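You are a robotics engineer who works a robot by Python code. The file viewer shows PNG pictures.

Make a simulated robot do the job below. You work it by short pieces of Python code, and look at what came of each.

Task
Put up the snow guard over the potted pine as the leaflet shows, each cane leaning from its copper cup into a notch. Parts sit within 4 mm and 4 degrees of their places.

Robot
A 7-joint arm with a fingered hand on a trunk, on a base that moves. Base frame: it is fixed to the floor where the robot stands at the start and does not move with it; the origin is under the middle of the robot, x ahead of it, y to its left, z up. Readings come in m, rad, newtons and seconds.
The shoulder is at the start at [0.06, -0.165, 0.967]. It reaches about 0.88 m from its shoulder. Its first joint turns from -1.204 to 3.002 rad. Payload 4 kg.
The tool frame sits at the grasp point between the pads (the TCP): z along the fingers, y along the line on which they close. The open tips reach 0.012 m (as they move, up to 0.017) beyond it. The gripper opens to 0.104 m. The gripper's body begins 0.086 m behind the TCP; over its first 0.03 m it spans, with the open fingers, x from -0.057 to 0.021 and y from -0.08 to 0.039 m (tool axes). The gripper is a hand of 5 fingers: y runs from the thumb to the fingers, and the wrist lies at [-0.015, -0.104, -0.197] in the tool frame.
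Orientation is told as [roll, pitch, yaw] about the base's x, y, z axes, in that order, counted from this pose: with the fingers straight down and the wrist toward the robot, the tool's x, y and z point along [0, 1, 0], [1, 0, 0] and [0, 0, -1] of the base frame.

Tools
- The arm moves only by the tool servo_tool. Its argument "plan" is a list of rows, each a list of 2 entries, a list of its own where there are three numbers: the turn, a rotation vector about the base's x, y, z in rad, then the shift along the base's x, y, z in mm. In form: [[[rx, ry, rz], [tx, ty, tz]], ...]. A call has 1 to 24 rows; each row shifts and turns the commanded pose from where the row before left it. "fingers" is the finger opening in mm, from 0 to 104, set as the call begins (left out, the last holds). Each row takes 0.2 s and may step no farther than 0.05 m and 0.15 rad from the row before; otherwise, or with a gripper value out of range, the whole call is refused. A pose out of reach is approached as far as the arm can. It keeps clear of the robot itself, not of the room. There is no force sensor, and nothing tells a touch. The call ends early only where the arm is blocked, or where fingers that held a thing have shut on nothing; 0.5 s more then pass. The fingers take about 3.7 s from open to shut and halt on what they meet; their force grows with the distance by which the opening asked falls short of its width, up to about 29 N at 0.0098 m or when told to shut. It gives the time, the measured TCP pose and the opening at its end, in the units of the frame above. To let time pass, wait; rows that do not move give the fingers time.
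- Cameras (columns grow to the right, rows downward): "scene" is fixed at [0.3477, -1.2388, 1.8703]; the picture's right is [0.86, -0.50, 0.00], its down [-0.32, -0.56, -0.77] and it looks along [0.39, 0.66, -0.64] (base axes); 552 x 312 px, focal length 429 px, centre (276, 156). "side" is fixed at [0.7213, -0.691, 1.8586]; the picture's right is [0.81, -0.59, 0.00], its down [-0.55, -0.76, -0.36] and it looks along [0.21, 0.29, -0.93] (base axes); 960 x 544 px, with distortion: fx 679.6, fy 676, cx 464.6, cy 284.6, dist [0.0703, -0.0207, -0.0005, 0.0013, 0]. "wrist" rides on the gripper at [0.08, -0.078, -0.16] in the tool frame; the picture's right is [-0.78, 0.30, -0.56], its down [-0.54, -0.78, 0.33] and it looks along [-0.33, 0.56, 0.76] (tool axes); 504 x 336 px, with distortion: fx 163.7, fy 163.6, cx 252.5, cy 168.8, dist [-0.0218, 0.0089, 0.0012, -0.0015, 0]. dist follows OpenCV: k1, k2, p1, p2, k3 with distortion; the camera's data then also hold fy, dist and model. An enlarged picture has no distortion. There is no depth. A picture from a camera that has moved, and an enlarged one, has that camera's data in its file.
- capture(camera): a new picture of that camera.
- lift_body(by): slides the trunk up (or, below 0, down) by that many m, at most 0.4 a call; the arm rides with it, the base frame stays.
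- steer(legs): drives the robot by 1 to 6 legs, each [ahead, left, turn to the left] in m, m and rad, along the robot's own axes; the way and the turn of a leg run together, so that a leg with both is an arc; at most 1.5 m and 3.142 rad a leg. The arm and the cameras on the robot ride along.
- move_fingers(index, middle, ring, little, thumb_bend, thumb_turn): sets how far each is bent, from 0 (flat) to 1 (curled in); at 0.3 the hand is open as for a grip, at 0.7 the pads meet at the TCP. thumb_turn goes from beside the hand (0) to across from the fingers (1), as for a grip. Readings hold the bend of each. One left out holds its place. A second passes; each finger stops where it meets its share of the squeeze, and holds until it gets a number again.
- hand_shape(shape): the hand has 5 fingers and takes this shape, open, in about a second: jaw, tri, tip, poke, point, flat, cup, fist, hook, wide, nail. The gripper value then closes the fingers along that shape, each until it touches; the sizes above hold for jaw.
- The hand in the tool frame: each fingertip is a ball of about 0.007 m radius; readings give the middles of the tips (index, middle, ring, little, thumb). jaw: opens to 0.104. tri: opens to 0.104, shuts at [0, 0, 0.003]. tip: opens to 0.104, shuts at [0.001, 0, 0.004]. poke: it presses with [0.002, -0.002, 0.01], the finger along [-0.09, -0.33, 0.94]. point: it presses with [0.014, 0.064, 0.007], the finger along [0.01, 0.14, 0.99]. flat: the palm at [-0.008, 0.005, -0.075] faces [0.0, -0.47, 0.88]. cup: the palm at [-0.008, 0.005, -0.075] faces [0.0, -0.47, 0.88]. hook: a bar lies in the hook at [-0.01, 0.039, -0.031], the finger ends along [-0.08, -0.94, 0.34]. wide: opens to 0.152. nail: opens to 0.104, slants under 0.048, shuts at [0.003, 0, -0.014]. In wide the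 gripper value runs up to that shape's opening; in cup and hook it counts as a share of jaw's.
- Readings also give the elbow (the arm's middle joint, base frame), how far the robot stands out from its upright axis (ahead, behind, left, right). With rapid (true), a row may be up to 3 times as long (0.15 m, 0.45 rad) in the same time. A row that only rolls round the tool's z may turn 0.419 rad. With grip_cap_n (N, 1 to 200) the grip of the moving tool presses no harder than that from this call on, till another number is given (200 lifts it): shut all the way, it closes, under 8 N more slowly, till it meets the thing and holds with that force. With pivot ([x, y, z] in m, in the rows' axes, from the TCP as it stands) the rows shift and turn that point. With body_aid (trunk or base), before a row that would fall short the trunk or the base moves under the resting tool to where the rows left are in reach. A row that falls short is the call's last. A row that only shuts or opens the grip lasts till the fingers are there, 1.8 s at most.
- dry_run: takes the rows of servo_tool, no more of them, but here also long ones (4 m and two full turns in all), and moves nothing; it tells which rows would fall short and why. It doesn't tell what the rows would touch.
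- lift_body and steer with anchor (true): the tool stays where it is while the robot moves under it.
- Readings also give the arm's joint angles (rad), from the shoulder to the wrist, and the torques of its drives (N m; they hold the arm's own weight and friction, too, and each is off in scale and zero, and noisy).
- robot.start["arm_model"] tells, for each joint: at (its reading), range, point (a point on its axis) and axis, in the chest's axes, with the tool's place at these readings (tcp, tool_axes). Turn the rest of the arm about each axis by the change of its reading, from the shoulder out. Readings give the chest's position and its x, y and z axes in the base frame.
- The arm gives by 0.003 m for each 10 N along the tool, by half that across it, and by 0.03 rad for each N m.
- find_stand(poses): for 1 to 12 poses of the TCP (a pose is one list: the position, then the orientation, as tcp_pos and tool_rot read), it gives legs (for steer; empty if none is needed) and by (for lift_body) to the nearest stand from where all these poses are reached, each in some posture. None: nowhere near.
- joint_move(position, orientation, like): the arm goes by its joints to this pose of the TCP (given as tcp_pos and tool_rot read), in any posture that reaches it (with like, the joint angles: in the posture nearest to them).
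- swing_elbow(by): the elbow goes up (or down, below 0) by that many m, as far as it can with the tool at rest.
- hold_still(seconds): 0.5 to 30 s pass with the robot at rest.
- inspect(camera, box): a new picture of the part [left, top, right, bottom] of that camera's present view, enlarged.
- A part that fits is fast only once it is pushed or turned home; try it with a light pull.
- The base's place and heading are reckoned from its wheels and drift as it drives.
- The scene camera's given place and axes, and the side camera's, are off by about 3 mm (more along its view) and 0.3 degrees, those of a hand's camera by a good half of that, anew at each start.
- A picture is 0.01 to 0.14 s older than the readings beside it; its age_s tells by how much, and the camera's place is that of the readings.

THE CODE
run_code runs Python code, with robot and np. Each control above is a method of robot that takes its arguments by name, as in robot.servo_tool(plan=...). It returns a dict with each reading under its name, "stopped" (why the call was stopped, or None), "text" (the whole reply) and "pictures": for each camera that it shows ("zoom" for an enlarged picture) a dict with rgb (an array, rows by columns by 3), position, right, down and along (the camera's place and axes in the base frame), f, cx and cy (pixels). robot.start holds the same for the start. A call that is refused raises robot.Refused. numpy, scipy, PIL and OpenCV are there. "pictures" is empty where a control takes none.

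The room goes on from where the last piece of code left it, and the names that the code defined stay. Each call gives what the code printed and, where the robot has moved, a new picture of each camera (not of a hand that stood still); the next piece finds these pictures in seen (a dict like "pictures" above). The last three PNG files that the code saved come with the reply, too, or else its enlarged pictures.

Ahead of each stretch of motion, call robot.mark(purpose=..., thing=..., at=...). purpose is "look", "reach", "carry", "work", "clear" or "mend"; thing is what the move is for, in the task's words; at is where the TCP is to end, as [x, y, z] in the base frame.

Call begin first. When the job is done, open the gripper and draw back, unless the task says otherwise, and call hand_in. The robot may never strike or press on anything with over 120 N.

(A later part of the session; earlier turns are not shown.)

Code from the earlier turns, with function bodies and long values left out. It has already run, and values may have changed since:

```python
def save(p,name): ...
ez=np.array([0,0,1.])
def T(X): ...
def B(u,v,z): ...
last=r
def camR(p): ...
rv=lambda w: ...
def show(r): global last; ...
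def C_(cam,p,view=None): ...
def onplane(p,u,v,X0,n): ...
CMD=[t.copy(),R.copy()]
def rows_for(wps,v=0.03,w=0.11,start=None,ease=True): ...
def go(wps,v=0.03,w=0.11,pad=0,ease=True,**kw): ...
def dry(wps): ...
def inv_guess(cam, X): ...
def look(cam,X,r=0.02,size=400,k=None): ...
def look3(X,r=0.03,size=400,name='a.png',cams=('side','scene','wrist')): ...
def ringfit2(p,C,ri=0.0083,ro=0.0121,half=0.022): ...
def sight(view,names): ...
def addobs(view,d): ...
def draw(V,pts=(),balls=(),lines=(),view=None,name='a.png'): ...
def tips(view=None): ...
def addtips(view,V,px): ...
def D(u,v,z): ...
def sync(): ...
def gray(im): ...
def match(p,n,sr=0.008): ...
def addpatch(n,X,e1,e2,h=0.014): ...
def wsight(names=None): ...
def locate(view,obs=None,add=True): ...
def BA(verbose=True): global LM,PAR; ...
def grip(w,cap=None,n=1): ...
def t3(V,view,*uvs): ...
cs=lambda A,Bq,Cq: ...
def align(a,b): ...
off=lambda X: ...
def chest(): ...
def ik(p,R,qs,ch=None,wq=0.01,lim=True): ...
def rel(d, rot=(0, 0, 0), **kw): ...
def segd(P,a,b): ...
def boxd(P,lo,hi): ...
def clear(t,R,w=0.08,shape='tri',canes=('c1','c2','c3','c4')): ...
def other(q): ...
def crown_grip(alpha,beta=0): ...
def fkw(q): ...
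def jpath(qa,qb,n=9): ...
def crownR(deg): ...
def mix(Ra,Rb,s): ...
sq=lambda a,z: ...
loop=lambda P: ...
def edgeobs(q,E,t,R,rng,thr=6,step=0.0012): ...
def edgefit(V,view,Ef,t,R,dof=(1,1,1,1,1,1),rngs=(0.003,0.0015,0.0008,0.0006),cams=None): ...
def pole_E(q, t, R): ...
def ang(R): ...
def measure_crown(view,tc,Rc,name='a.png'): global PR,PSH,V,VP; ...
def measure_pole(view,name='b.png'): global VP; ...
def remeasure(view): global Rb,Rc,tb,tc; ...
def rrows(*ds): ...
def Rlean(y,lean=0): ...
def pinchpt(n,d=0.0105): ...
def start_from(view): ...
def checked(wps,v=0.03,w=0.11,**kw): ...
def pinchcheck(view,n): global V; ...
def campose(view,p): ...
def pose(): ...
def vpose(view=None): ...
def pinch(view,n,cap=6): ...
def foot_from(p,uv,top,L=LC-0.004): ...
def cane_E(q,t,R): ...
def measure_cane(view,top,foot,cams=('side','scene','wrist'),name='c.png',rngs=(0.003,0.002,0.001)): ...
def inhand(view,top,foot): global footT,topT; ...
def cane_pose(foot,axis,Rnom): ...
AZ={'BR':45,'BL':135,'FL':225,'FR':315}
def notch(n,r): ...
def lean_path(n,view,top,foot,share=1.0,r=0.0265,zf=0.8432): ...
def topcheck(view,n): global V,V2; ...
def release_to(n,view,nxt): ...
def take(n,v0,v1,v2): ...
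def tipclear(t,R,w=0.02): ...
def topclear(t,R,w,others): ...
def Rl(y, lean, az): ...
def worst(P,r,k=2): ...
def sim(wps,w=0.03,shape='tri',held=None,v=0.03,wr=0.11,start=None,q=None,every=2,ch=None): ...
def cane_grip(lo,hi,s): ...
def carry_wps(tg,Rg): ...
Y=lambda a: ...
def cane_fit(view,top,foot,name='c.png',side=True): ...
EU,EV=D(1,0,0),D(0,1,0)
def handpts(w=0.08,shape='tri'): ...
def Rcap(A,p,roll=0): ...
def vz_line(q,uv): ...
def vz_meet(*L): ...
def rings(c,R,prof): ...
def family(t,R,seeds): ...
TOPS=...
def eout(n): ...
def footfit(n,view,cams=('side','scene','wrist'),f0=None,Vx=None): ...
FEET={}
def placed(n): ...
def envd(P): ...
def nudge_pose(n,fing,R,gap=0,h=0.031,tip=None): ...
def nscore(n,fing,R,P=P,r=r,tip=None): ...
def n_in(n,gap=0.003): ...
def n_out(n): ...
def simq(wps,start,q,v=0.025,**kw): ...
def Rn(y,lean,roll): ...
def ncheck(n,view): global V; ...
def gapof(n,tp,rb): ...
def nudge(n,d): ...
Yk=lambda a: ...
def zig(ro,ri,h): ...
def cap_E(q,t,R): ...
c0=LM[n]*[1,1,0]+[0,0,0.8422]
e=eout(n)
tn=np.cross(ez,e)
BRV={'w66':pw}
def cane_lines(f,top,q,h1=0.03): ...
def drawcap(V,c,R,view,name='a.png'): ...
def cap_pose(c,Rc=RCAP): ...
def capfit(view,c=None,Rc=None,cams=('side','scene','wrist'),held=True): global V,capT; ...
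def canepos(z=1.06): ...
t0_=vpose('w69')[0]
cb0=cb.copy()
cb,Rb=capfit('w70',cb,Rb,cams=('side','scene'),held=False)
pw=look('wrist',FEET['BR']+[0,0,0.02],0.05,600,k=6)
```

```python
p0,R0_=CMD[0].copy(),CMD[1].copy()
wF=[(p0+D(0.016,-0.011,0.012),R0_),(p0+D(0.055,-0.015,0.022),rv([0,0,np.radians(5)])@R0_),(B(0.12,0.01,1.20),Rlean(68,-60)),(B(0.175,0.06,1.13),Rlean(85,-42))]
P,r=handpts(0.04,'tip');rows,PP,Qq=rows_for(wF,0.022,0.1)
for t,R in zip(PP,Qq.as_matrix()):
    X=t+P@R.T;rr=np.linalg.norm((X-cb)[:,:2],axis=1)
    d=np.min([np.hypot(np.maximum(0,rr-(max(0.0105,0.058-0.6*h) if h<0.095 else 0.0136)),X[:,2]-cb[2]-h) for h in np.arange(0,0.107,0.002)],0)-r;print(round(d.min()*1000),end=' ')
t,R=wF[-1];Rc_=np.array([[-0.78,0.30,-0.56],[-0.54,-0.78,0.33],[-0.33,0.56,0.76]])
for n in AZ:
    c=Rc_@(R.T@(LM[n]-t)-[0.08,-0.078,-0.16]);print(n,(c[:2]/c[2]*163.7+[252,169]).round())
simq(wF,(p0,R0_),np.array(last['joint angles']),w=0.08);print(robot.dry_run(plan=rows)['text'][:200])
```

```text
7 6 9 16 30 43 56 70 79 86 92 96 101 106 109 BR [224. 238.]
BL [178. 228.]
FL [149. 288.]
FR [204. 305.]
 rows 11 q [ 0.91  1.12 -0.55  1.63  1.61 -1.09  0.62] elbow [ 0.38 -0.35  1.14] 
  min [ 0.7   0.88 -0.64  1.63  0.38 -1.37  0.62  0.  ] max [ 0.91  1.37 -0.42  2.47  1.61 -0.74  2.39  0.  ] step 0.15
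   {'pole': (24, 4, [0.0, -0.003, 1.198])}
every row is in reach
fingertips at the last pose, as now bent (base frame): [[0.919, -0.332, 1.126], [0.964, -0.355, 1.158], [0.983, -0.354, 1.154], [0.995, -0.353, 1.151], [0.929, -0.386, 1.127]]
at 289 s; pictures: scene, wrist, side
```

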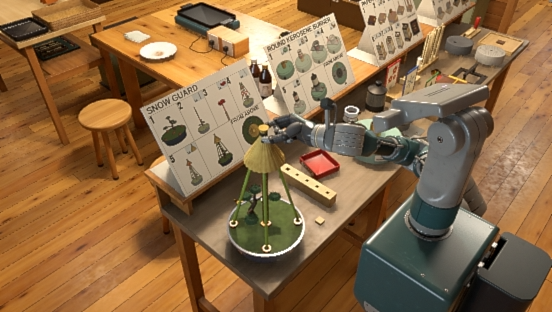

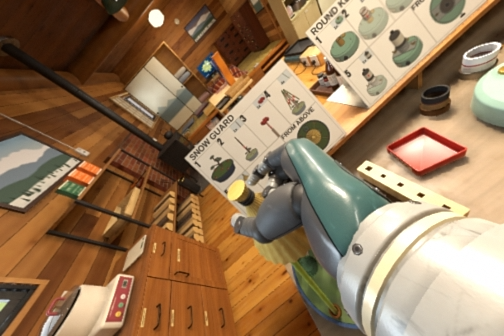

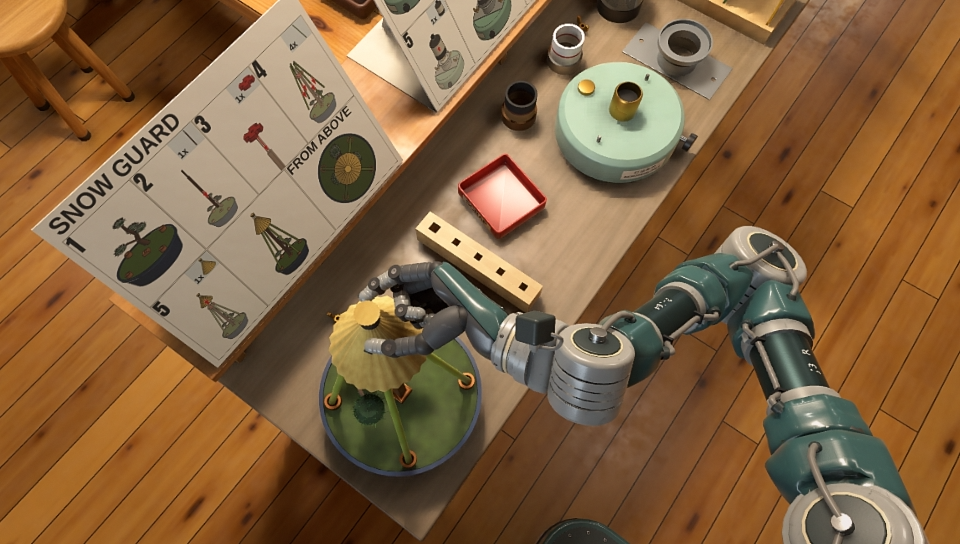

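```python
wF[-2]=(B(0.12,0.015,1.195),Rlean(64,-60));wF[-1]=(B(0.18,0.08,1.11),Rlean(74,-42))
t,R=wF[-1];c=Rc_@(R.T@(LM['BR']-t)-[0.08,-0.078,-0.16]);print((c[:2]/c[2]*163.7+[252,169]).round())
P,r=handpts(0.07,'tip');print(worst(t+P@R.T,r,3))
robot.mark(purpose='clear',thing='straw cap',at=t.tolist())
checked(wF,v=0.022,w=0.1,fingers=70)
locate('w71',add=False);cb,Rb=capfit('w71',cb,Rb,held=False);canepos(1.04)
ims=[]
for n in ('BL','FL','FR','BR'):f_,im=footfit(n,'w71',f0=FEET[n] if n!='BR' else c0+e*0.0012-tn*0.002);ims.append(im)
save(np.vstack(ims),'c.png')
pw=look('wrist',c0+[0,0,0.01],0.022,800,k=6);pw=dict(pw,rgb=(255*(pw['rgb']/255.)**0.6).astype(np.uint8));BRV['w71']=pw
draw({'wrist':pw},lines=cane_lines(c0+e*0.0012-tn*0.002,TOPS['BR'],C_('wrist',pw,'w71'))+rings(LM['BR'],np.eye(3),[(0,0.0083),(0,0.012)]),view='w71',name='b.png');
```

```text
[217. 252.]
[('BR', (128, 15)), ('crown', (130, 15)), ('FR', (144, 15))]
t 292.9 stopped None tcp [0.9255, -0.3384, 1.1097] T [0.1809 0.0793 1.1097] rot [0.727, 0.001, 1.571] w 0.0677
 q [0.897, 1.138, -0.623, 1.707, 1.388, -0.983, 0.913] elbow [ 0.3809 -0.3498  1.1445] tau [13.69, 7.63, 7.85, 1.81, 0.05, 0.87, -0.13]
 tips [[-0.0012, 0.0421, 0.0031], [-0.009, -0.0038, -0.0472], [-0.025, -0.0071, -0.0563], [-0.0357, -0.0075, -0.0616], [0.0004, -0.0426, 0.0033]] bend [0.43, 0.93, 0.95, 0.96, 0.44, 1.0]
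 extra {"joints allow a turn about the tool's z of": [2.443, -2.094]}
 err mm [ 1.0869 -0.3694 -0.3   ] deg [-0.0562 -0.3462 -0.3496]
w71 corr mm/mrad [-1.4594 -0.0564 -0.1111  0.4382 -0.6303  1.5021] {'L00': 0.14, 'L01': 0.08, 'L02': 0.05, 'L03': 0.02, 'L04': 0.05, 'L05': 0.08, 'L06': 0.06, 'L07': 0.07, 'L08': 0.09, 'L09': 0.04, 'L10': 0.06, 'L11': 0.13, 'L12': 0.04, 'L13': 0.02, 'L14': 0.04, 'BL': 6.83, 'BR': 0.36}
  fit {'side': (408, 411, 0.05), 'scene': (294, 309, 0.07), 'wrist': (7, 37, 0.43)}
cap base [-0.     -0.0003  1.1101] lean u,v 0.01 -0.10 yaw 14.94 seat [-0.     -0.0004  1.1801]
 cane edges {'BL': [4.76, -3.33], 'FL': [5.03, -4.86], 'FR': [4.98, -4.09]}
BL out,tang mm [ 2.64 -0.77] off leaflet 1.4 [('side', [0.88, -0.4], np.float64(0.0), 8, np.float64(0.02)), ('scene', [0.95, -0.2], np.float64(-0.0), 9, np.float64(0.07))]
FL out,tang mm [2.93 0.31] off leaflet 0.9 [('side', [0.17, -0.98], np.float64(-0.11), 8, np.float64(0.02)), ('scene', [-0.01, -1.0], np.float64(0.12), 11, np.float64(0.09)), ('wrist', [0.78, 0.59], np.float64(0.02), 8, np.float64(0.18))]
FR out,tang mm [ 4.17 -1.  ] off leaflet 1.1 [('side', [-0.67, -0.71], np.float64(-0.08), 10, np.float64(0.04)), ('scene', [-0.95, -0.18], np.float64(0.09), 3, np.float64(0.24)), ('wrist', [0.63, -0.76], np.float64(0.05), 6, np.float64(0.01))]
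BR out,tang mm [ 1.49 -2.67] off leaflet 3.5 [('side', [-0.71, 0.68], np.float64(-0.0), 8, np.float64(0.15)), ('wrist', [-0.68, -0.71], np.float64(0.0), 5, np.float64(0.02))]
at 293 s; pictures: scene, wrist, side, a.png, c.png, b.png
```

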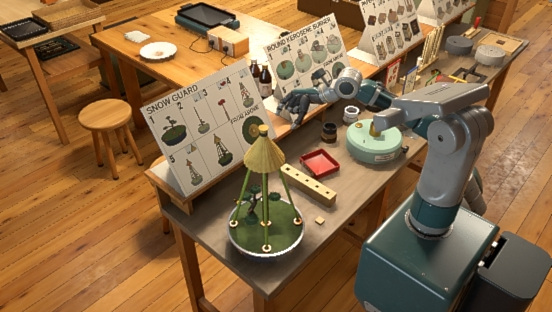

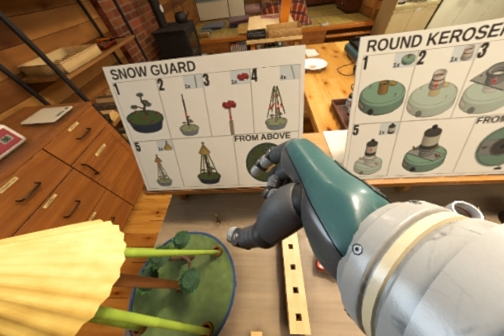

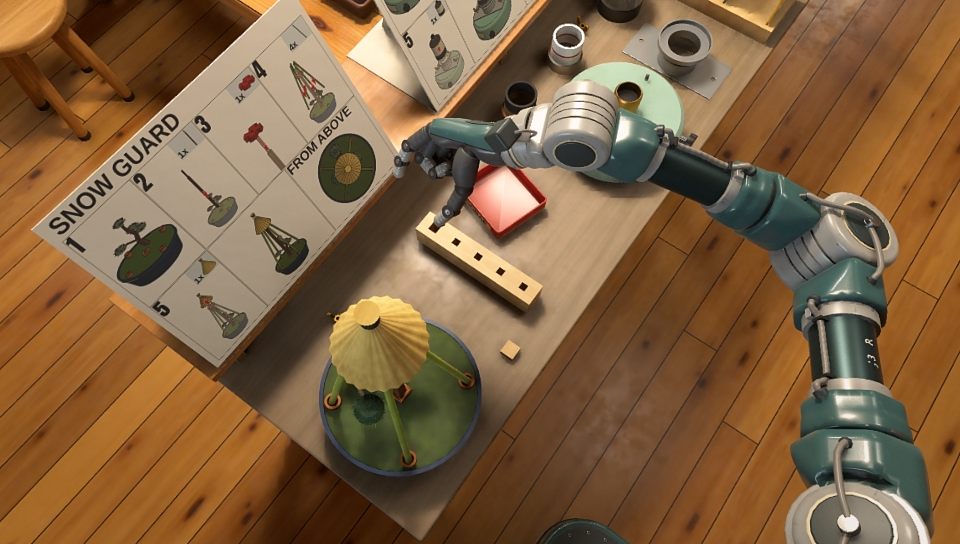

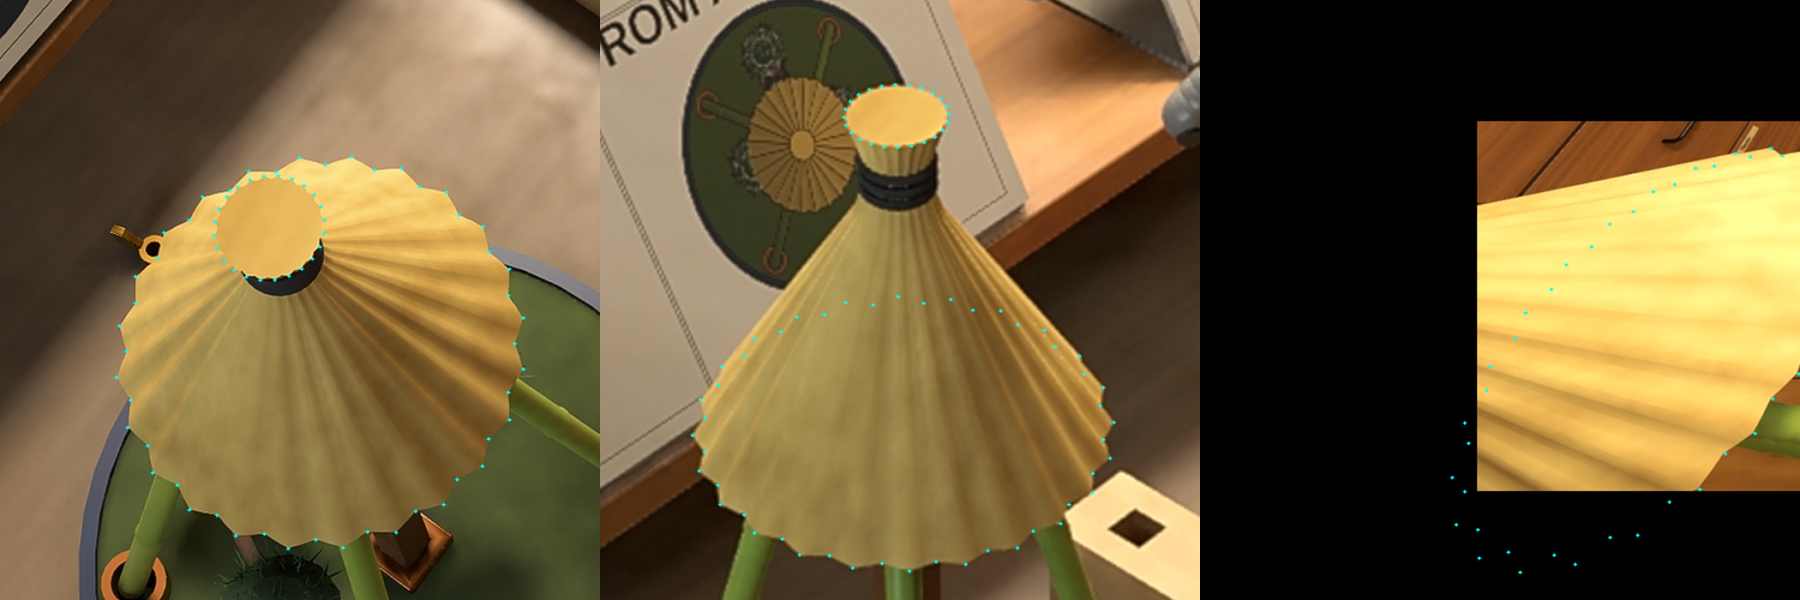

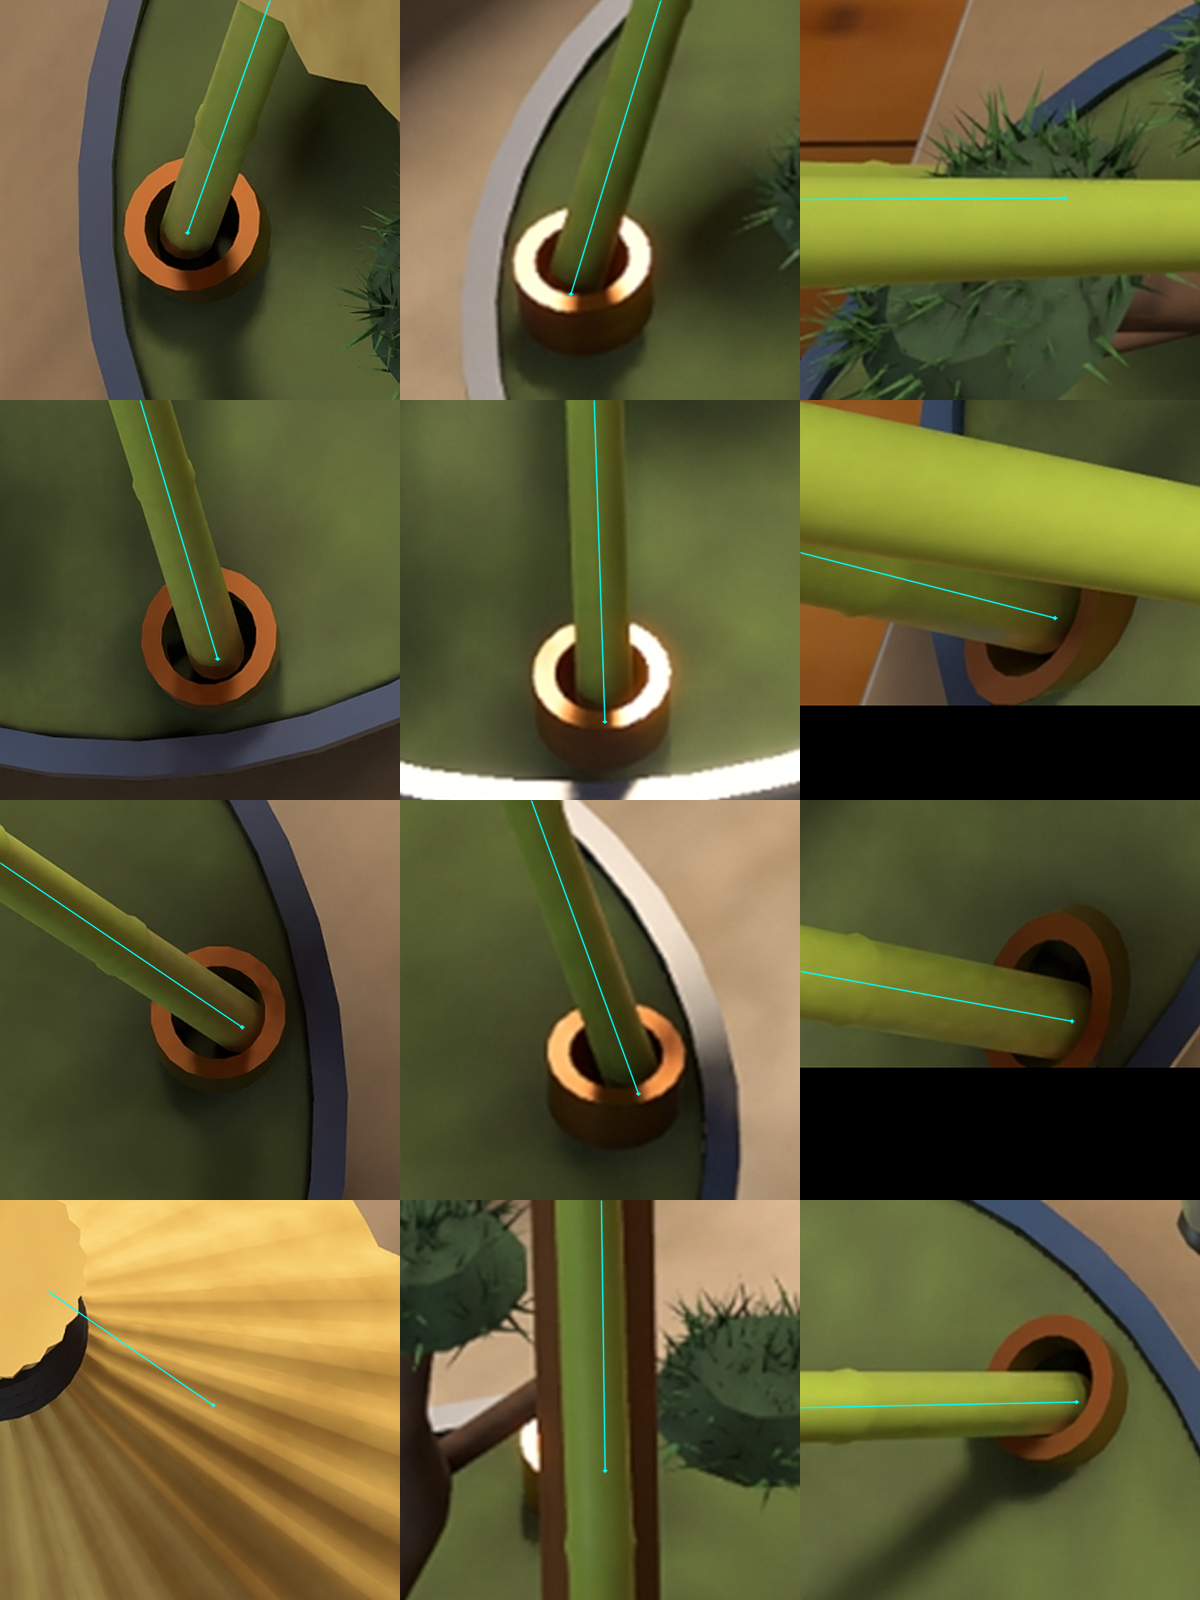

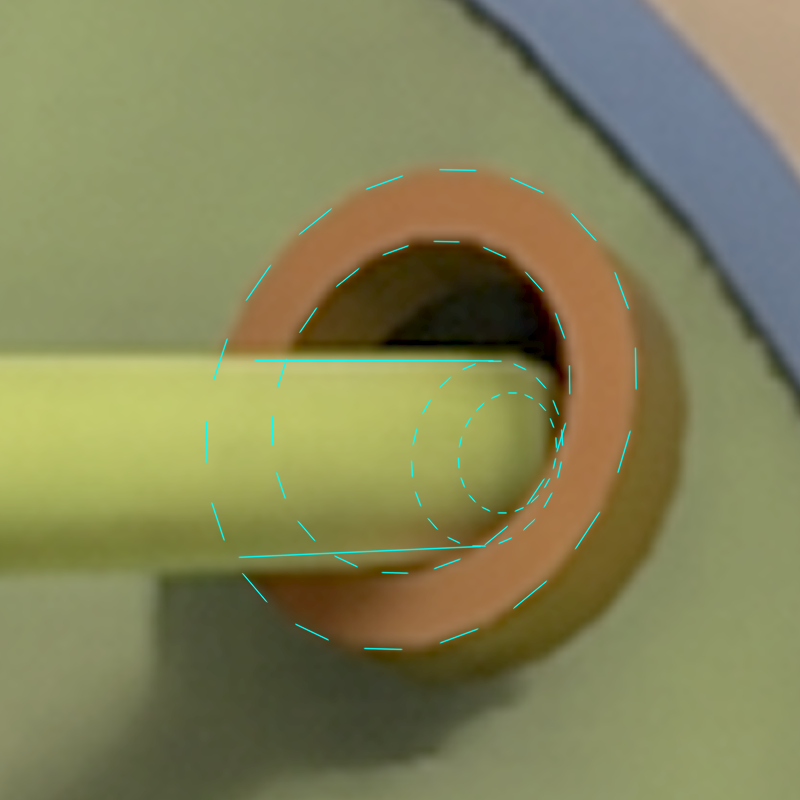

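```python
FEET['BR']=c0+e*0.0013-tn*0.0025
f,t=placed('BR');a=(t-f)/np.linalg.norm(t-f);nr=EV-a*(EV@a);nr/=np.linalg.norm(nr)
Rn_=Rlean(80,-48);tipT=np.array([0.0006,-0.0237,0.003]);tb_=f+a*0.031-nr*0.0125-EV*0.004-Rn_@tipT
wG=[(tb_+Rn_@[0,-0.006,-0.06]+[0,0,0.015],Rn_),(tb_+Rn_@[0,-0.005,-0.016],Rn_),(tb_,Rn_)]
start_from('w71');simq(wG,tuple(CMD),np.array(last['joint angles']))
P,r=handpts(0.04,'tip');rows,PP,Qq=rows_for(wG,0.02,0.1)
for t,R in zip(PP,Qq.as_matrix()):
    X=t+P@R.T;rr=np.linalg.norm((X-cb)[:,:2],axis=1)
    d=np.min([np.hypot(np.maximum(0,rr-(max(0.0105,0.058-0.6*h) if h<0.095 else 0.0136)),X[:,2]-cb[2]-h) for h in np.arange(0,0.107,0.002)],0)-r;print(round(d.min()*1000),end=' ')
print(robot.dry_run(plan=rows)['text'][:100])
```

```text
rows 12 q [ 0.52  0.88 -0.77  1.57  1.29 -0.48  0.71] elbow [ 0.33 -0.35  1.04] 
  min [ 0.51  0.88 -0.77  1.57  1.29 -0.98  0.67  0.  ] max [ 0.9   1.17 -0.62  1.74  1.44 -0.48  0.91  0.  ] step 0.04
   {'BR': (3, 15, [0.075, 0.071, 0.871]), 'pot': (16, 15, [0.075, 0.071, 0.871]), 'cups': (12, 15, [0.075, 0.071, 0.871])}
112 111 110 111 114 118 121 125 116 106 99 94 88 81 77 74 73 every row is in reach
fingertips at the last pose, as now bent (base frame): [[0.821, -0.334, 0.868]
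at 293 s; pictures: scene, wrist, side
```

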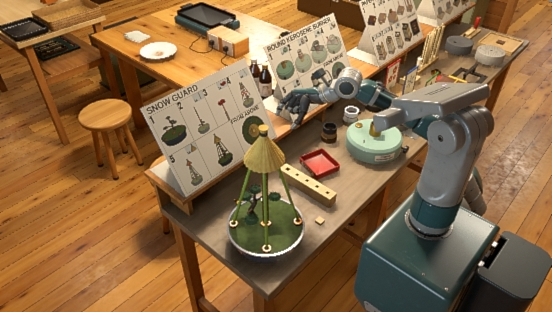

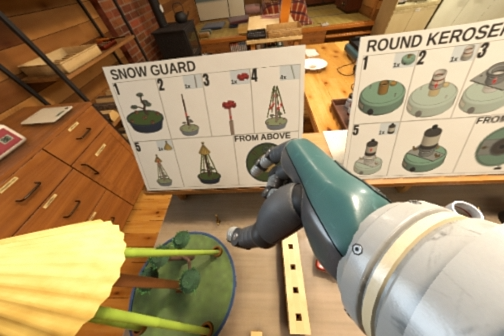

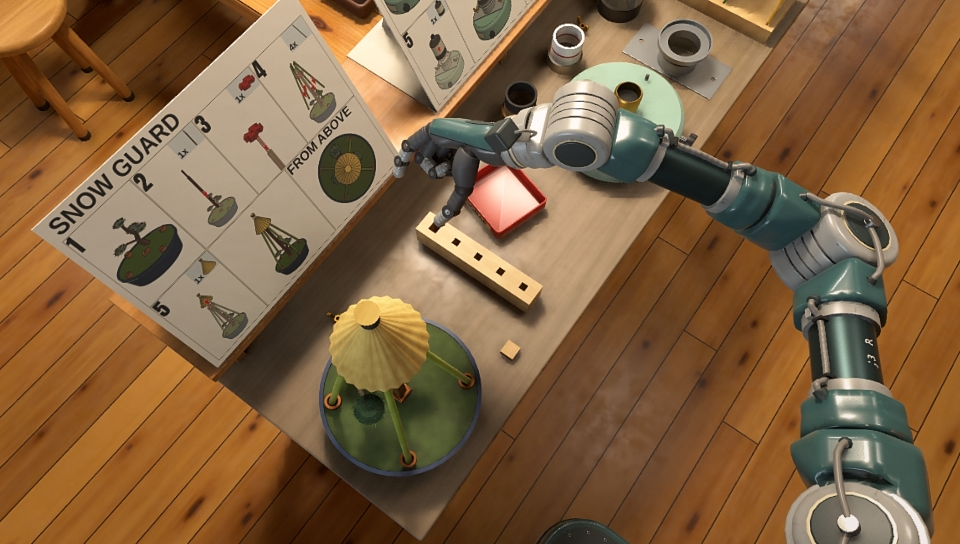

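```python
robot.mark(purpose='mend',thing='cane',at=tb_.tolist())
checked(wG,v=0.02,w=0.1,fingers=32)
locate('w72',add=False);tp=tips('w72')[4];g=gapof('BR',tp,0.0078);d=tp-f;print(T(tp),(d-a*(d@a))@np.array([EU,EV,ez]).T*1000)
V=look3(f+a*0.022,0.035,700,cams=('scene','wrist'));draw(V,balls=[(tp,0.0078),(tips('w72')[0],0.0069)],lines=cane_lines(f,TOPS['BR'],C_('wrist',V['wrist'],'w72'),0.07)[:2]+rings(LM['BR'],np.eye(3),[(0,0.012)]),view='w72');
```

```text
t 296.4 stopped None tcp [0.8281, -0.3749, 0.8716] T [0.0772 0.0718 0.8716] rot [0.844, -0.002, 1.685] w 0.0341
 q [0.52, 0.881, -0.761, 1.562, 1.306, -0.478, 0.695] elbow [ 0.3279 -0.3563  1.0404] tau [13.36, 7.94, 7.13, 3.8, 0.07, 1.03, -0.12]
 tips [[0.0015, 0.0228, 0.0049], [-0.0092, -0.0037, -0.0469], [-0.0254, -0.0066, -0.0551], [-0.0364, -0.0073, -0.0616], [0.0, -0.0238, 0.0037]] bend [0.57, 0.93, 0.95, 0.96, 0.57, 1.0]
 extra {"joints allow a turn about the tool's z of": [2.793, 0.0]}
 err mm [1.9076 1.5915 0.129 ] deg [0.0737 0.3683 0.1823]
w72 corr mm/mrad [-1.1565 -0.3866  1.2984  0.4012 -0.6834  0.0912] {'L07': 0.06, 'L08': 0.08, 'L13': 0.13, 'L14': 0.06, 'BL': 0.12, 'BR': 0.08}
 tip h 30.8 inward 11.2 tang -11.4 gap 3.5
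[0.0682 0.0485 0.8691] [  0.4152 -15.716   -2.899 ]
at 296 s; pictures: scene, wrist, side, a.png
```

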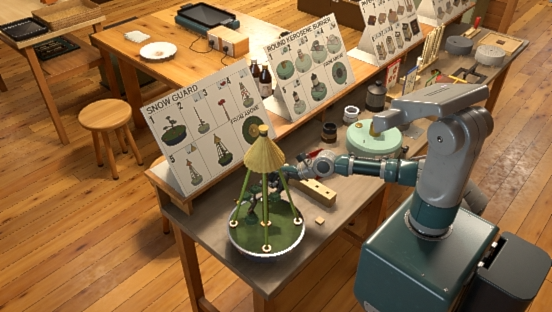

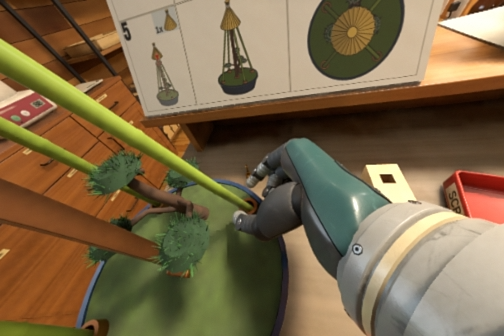

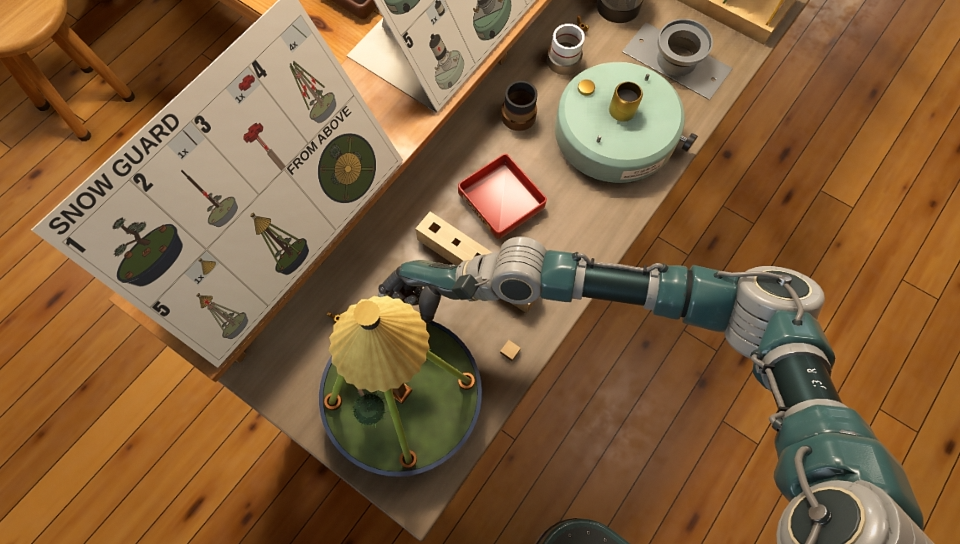

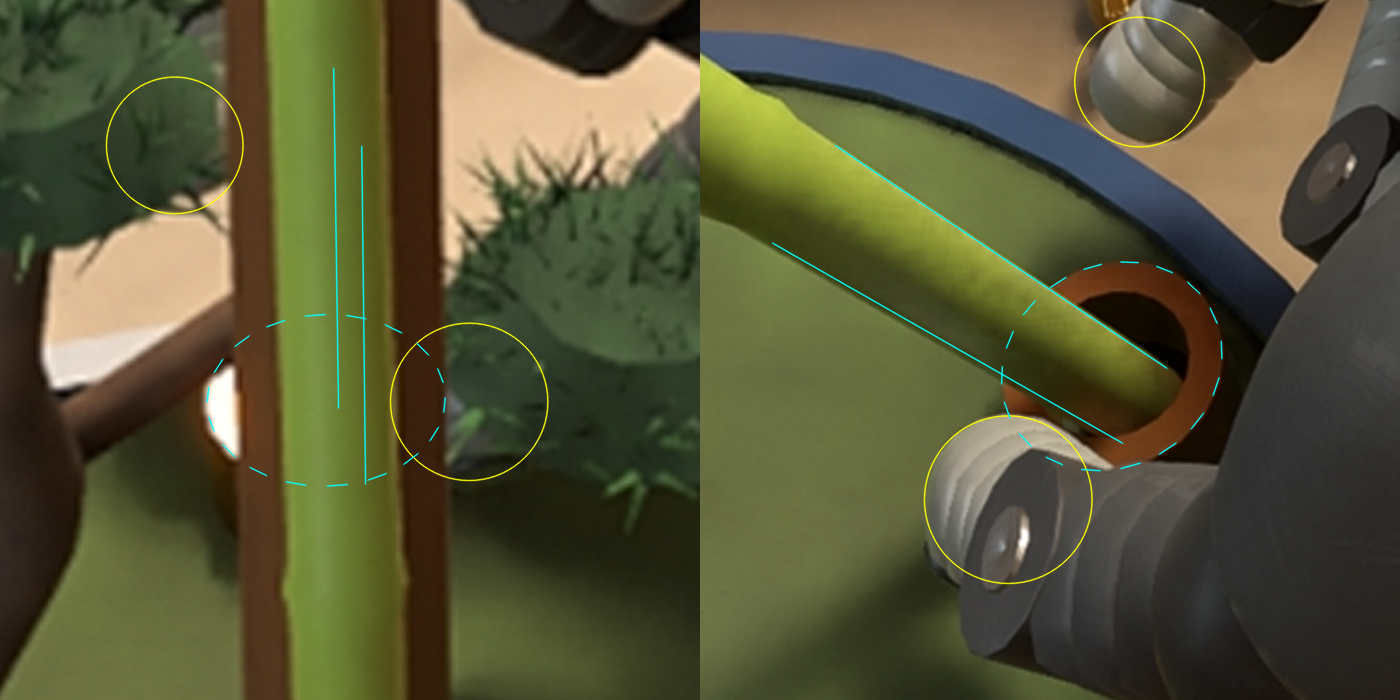

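```python
robot.mark(purpose='mend',thing='cane',at=(CMD[0]+EV*0.0058).tolist())
show(robot.servo_tool(plan=[[[0,0,0],(EV*5.8*k).tolist()] for k in (0.3,0.3,0.25,0.15)]));CMD[0]=CMD[0]+EV*0.0058
locate('w73',add=False);f_,im=footfit('BR','w73',cams=('wrist',),f0=FEET['BR']+EV*0.0025)
V=look3(f+a*0.022,0.035,700,cams=('wrist',),name='b.png');draw(V,lines=cane_lines(f_,TOPS['BR'],C_('wrist',V['wrist'],'w73'),0.07)[:2]+rings(LM['BR'],np.eye(3),[(0,0.012)]),view='w73',name='b.png');
cb,Rb=capfit('w73',cb,Rb,cams=('side','scene'),held=False);canepos(1.04)
```

```text
t 297.5 stopped None tcp [0.8275, -0.3693, 0.8724] T [0.0782 0.0773 0.8724] rot [0.844, -0.002, 1.683] w 0.0341
 q [0.534, 0.869, -0.763, 1.543, 1.314, -0.485, 0.681] elbow [ 0.3244 -0.3524  1.0362] tau [13.89, 7.44, 6.9, 3.89, 0.22, 0.87, -0.18]
 tips [[0.0015, 0.0228, 0.0049], [-0.0092, -0.0037, -0.0469], [-0.0254, -0.0066, -0.0551], [-0.0364, -0.0073, -0.0616], [0.0, -0.0238, 0.0037]] bend [0.57, 0.93, 0.95, 0.96, 0.57, 1.0]
 extra {"joints allow a turn about the tool's z of": [2.618, 0.0]}
w73 corr mm/mrad [-0.8544  0.5669 -0.9285  0.8304 -1.5117 -1.6774] {'L07': 0.01, 'L08': 0.06, 'L13': 0.11, 'L14': 0.07, 'BL': 0.2, 'BR': 0.18}
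BR out,tang mm [ 2.81 -0.82] off leaflet 1.3 [('wrist', [-0.92, -0.3], np.float64(-0.0), 9, np.float64(0.17))]
  fit {'side': (406, 411, 0.04), 'scene': (295, 308, 0.09)}
cap base [ 0.     -0.0001  1.1101] lean u,v 0.01 -0.07 yaw 14.95 seat [ 0.     -0.0002  1.1801]
 cane edges {'BL': [4.86, -3.24], 'FL': [5.11, -4.76], 'FR': [5.04, -4.77]}
at 298 s; pictures: scene, wrist, side, b.png, a.png
```

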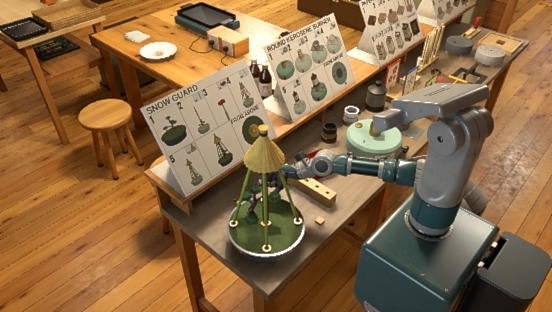

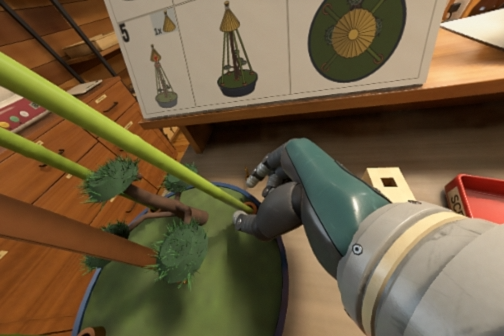

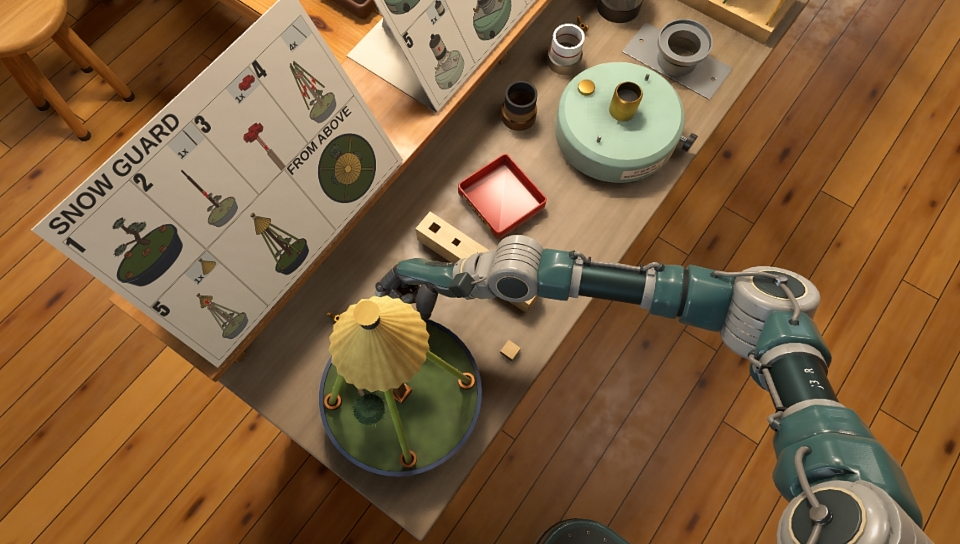

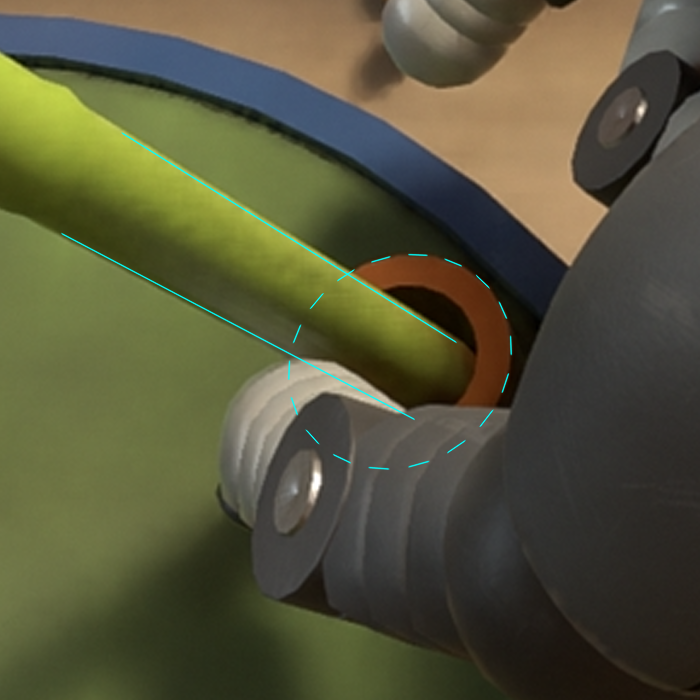

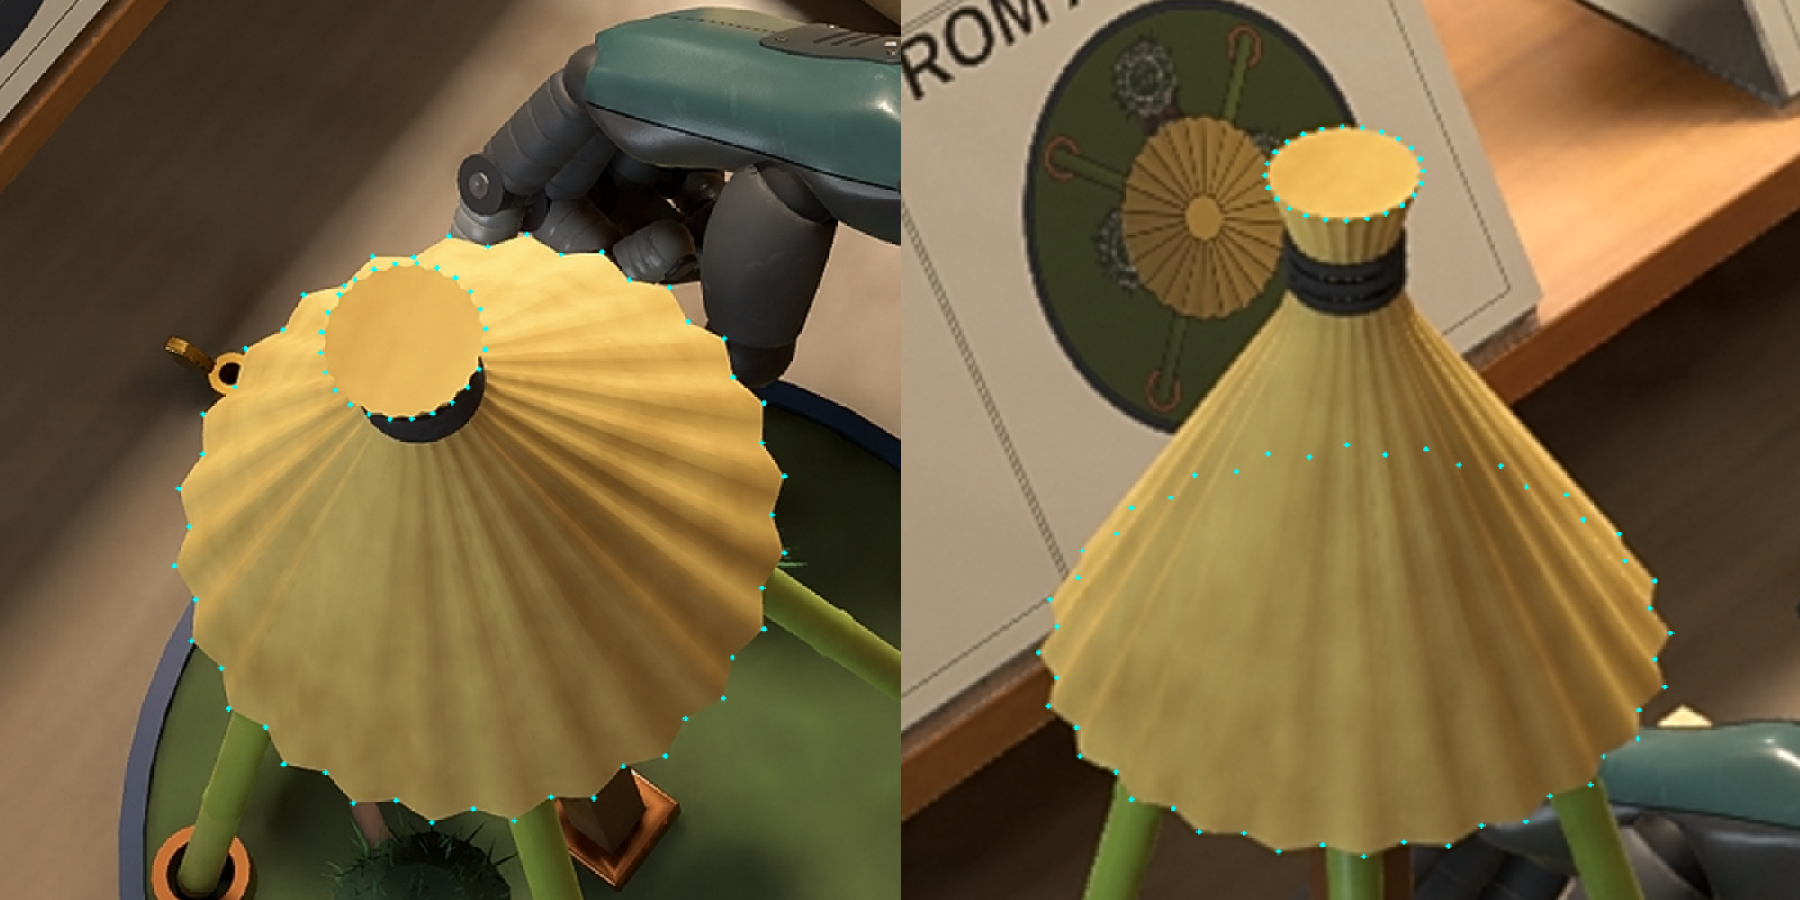

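```python
FEET['BR']=f_;p0=CMD[0].copy()
wH=[(p0+Rn_@[0,-0.005,-0.005],Rn_),(p0+Rn_@[0,-0.005,-0.05],Rn_),(B(0.21,0.06,1.02),Rlean(82,-56))]
simq(wH,tuple(CMD),np.array(last['joint angles']),w=0.05)
robot.mark(purpose='clear',thing='cane',at=wH[-1][0].tolist())
checked(wH,v=0.018,fingers=80)
locate('w74',add=False);cb,Rb=capfit('w74',cb,Rb,cams=('side','scene'),held=False)
Vall={'side':look('side',B(0,0,0.95),0.12,900),'scene':look('scene',B(0,0,0.98),0.14,900),'wrist':look('wrist',B(0.01,0,0.98),0.16,900)}
def axis_offsets(n,view,z):
    f,top=FEET[n],TOPS[n];a=(top-f)/np.linalg.norm(top-f);R=align(ez,a);h=(z-f[2])/a[2];rows=[]
    for c in (('wrist',) if n=='BR' else ('scene','wrist')):
        try:q=C_(c,look(c,f+a*h,0.025,400),view)
        except Exception:continue
        d=R.T@(q['position']-f);s_=np.cross(d,ez);s_/=np.linalg.norm(s_);sw=R@s_;o=[]
        for k in (1,-1):
            ob=edgeobs(q,[(k*s_*0.0046+[0,0,h-0.01],k*s_*0.0046+[0,0,h+0.01])],f,R,0.003,thr=4)
            if ob:o.append(np.median([(onplane(q,*u,f,np.cross(sw,a))-f)@sw for m,u,_,_ in ob])*1000)
        rows.append((c,np.round(o,1).tolist(),round(float(sw@eout(n)),2)))
    print(n,'top',T(top).round(4),rows)
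for n in AZ:axis_offsets(n,'w74',1.045)
for n in AZ:footfit(n,'w74',f0=FEET[n],cams=('wrist',) if n=='BR' else ('side','scene','wrist'))
save(np.hstack([look('scene',B(0,0,1.0),0.2,800)['rgb'],look('wrist',B(0,0,1.0),0.24,800)['rgb']]),'b.png')
s0=robot.start['pictures']['side']['rgb'];s1=robot.capture(camera='side')['pictures']['side']['rgb'];save(np.vstack([s0,s1]),'c.png')
```

```text
rows 9 q [ 0.52  1.12 -0.45  1.49  1.96 -0.79  0.28] elbow [ 0.38 -0.39  1.1 ] 
  min [ 0.49  0.87 -0.76  1.49  1.3  -0.79  0.28  0.  ] max [ 0.54  1.12 -0.45  1.6   1.96 -0.49  0.7   0.  ] step 0.06
   {'BR': (8, 15, [0.075, 0.077, 0.871]), 'tree': (24, 13, [0.076, 0.073, 0.873]), 'pot': (16, 15, [0.075, 0.077, 0.871]), 'cups': (14, 15, [0.075, 0.077, 0.871])}
t 300.7 stopped None tcp [0.9608, -0.3464, 1.0185] T [0.2126 0.0617 1.0185] rot [0.978, -0.007, 1.714] w 0.0796
 q [0.532, 1.134, -0.471, 1.496, 1.97, -0.77, 0.276] elbow [ 0.3808 -0.3886  1.1049] tau [12.56, 11.32, 7.51, 2.29, 0.51, 0.63, -0.17]
 tips [[0.001, 0.0469, 0.0044], [-0.0092, -0.0037, -0.0469], [-0.0254, -0.0066, -0.0551], [-0.0364, -0.0073, -0.0616], [0.0001, -0.0476, 0.0037]] bend [0.39, 0.93, 0.95, 0.96, 0.39, 0.99]
 extra {"joints allow a turn about the tool's z of": [2.269, -1.571]}
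 err mm [ 1.9678  2.3698 -1.5   ] deg [ 0.3918  0.0927 -0.1563]
w74 corr mm/mrad [-0.9971  0.1786 -1.1299 -0.1249  1.2772  0.7259] {'L00': 0.15, 'L01': 0.09, 'L02': 0.03, 'L03': 0.09, 'L04': 0.03, 'L05': 0.05, 'L06': 0.14, 'L07': 0.06, 'L08': 0.04, 'L09': 0.09, 'L10': 0.09, 'L11': 0.24, 'L12': 0.14, 'L13': 0.03, 'L14': 0.13, 'BL': 0.07, 'BR': 0.05, 'FR': 0.1, 'FL': 0.19}
  fit {'side': (404, 409, 0.05), 'scene': (295, 310, 0.09)}
cap base [-0.     -0.0001  1.1101] lean u,v 0.02 -0.07 yaw 14.93 seat [ 0.     -0.0002  1.1801]
BR top [0.0158 0.0115 1.1505] [('wrist', [4.2, -5.4], -0.78)]
BL top [-0.0123  0.0146  1.1508] [('scene', [4.9, -5.0], 0.95), ('wrist', [4.2, -3.7], -0.6)]
FL top [-0.0135 -0.0119  1.149 ] [('scene', [5.1, -4.7], -0.01), ('wrist', [5.2], 0.75)]
FR top [ 0.0131 -0.0155  1.1501] [('scene', [6.7, -4.0], -0.95), ('wrist', [6.6, -4.7], 0.64)]
BR out,tang mm [ 3.06 -0.63] off leaflet 1.0 [('wrist', [-0.78, -0.59], np.float64(-0.0), 9, np.float64(0.04))]
BL out,tang mm [ 2.76 -0.57] off leaflet 1.2 [('side', [0.88, -0.4], np.float64(0.0), 8, np.float64(0.03)), ('scene', [0.95, -0.2], np.float64(-0.0), 8, np.float64(0.07))]
FL out,tang mm [1.58 0.17] off leaflet 2.2 [('side', [0.17, -0.98], np.float64(0.0), 9, np.float64(0.03)), ('scene', [-0.01, -1.0], np.float64(-0.0), 11, np.float64(0.08))]
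FR out,tang mm [ 4.06 -0.88] off leaflet 0.9 [('side', [-0.67, -0.71], np.float64(-0.06), 8, np.float64(0.13)), ('scene', [-0.95, -0.18], np.float64(0.08), 11, np.float64(0.07)), ('wrist', [0.64, -0.75], np.float64(0.04), 9, np.float64(0.01))]
at 301 s; pictures: scene, wrist, side, a.png, b.png, c.png
```

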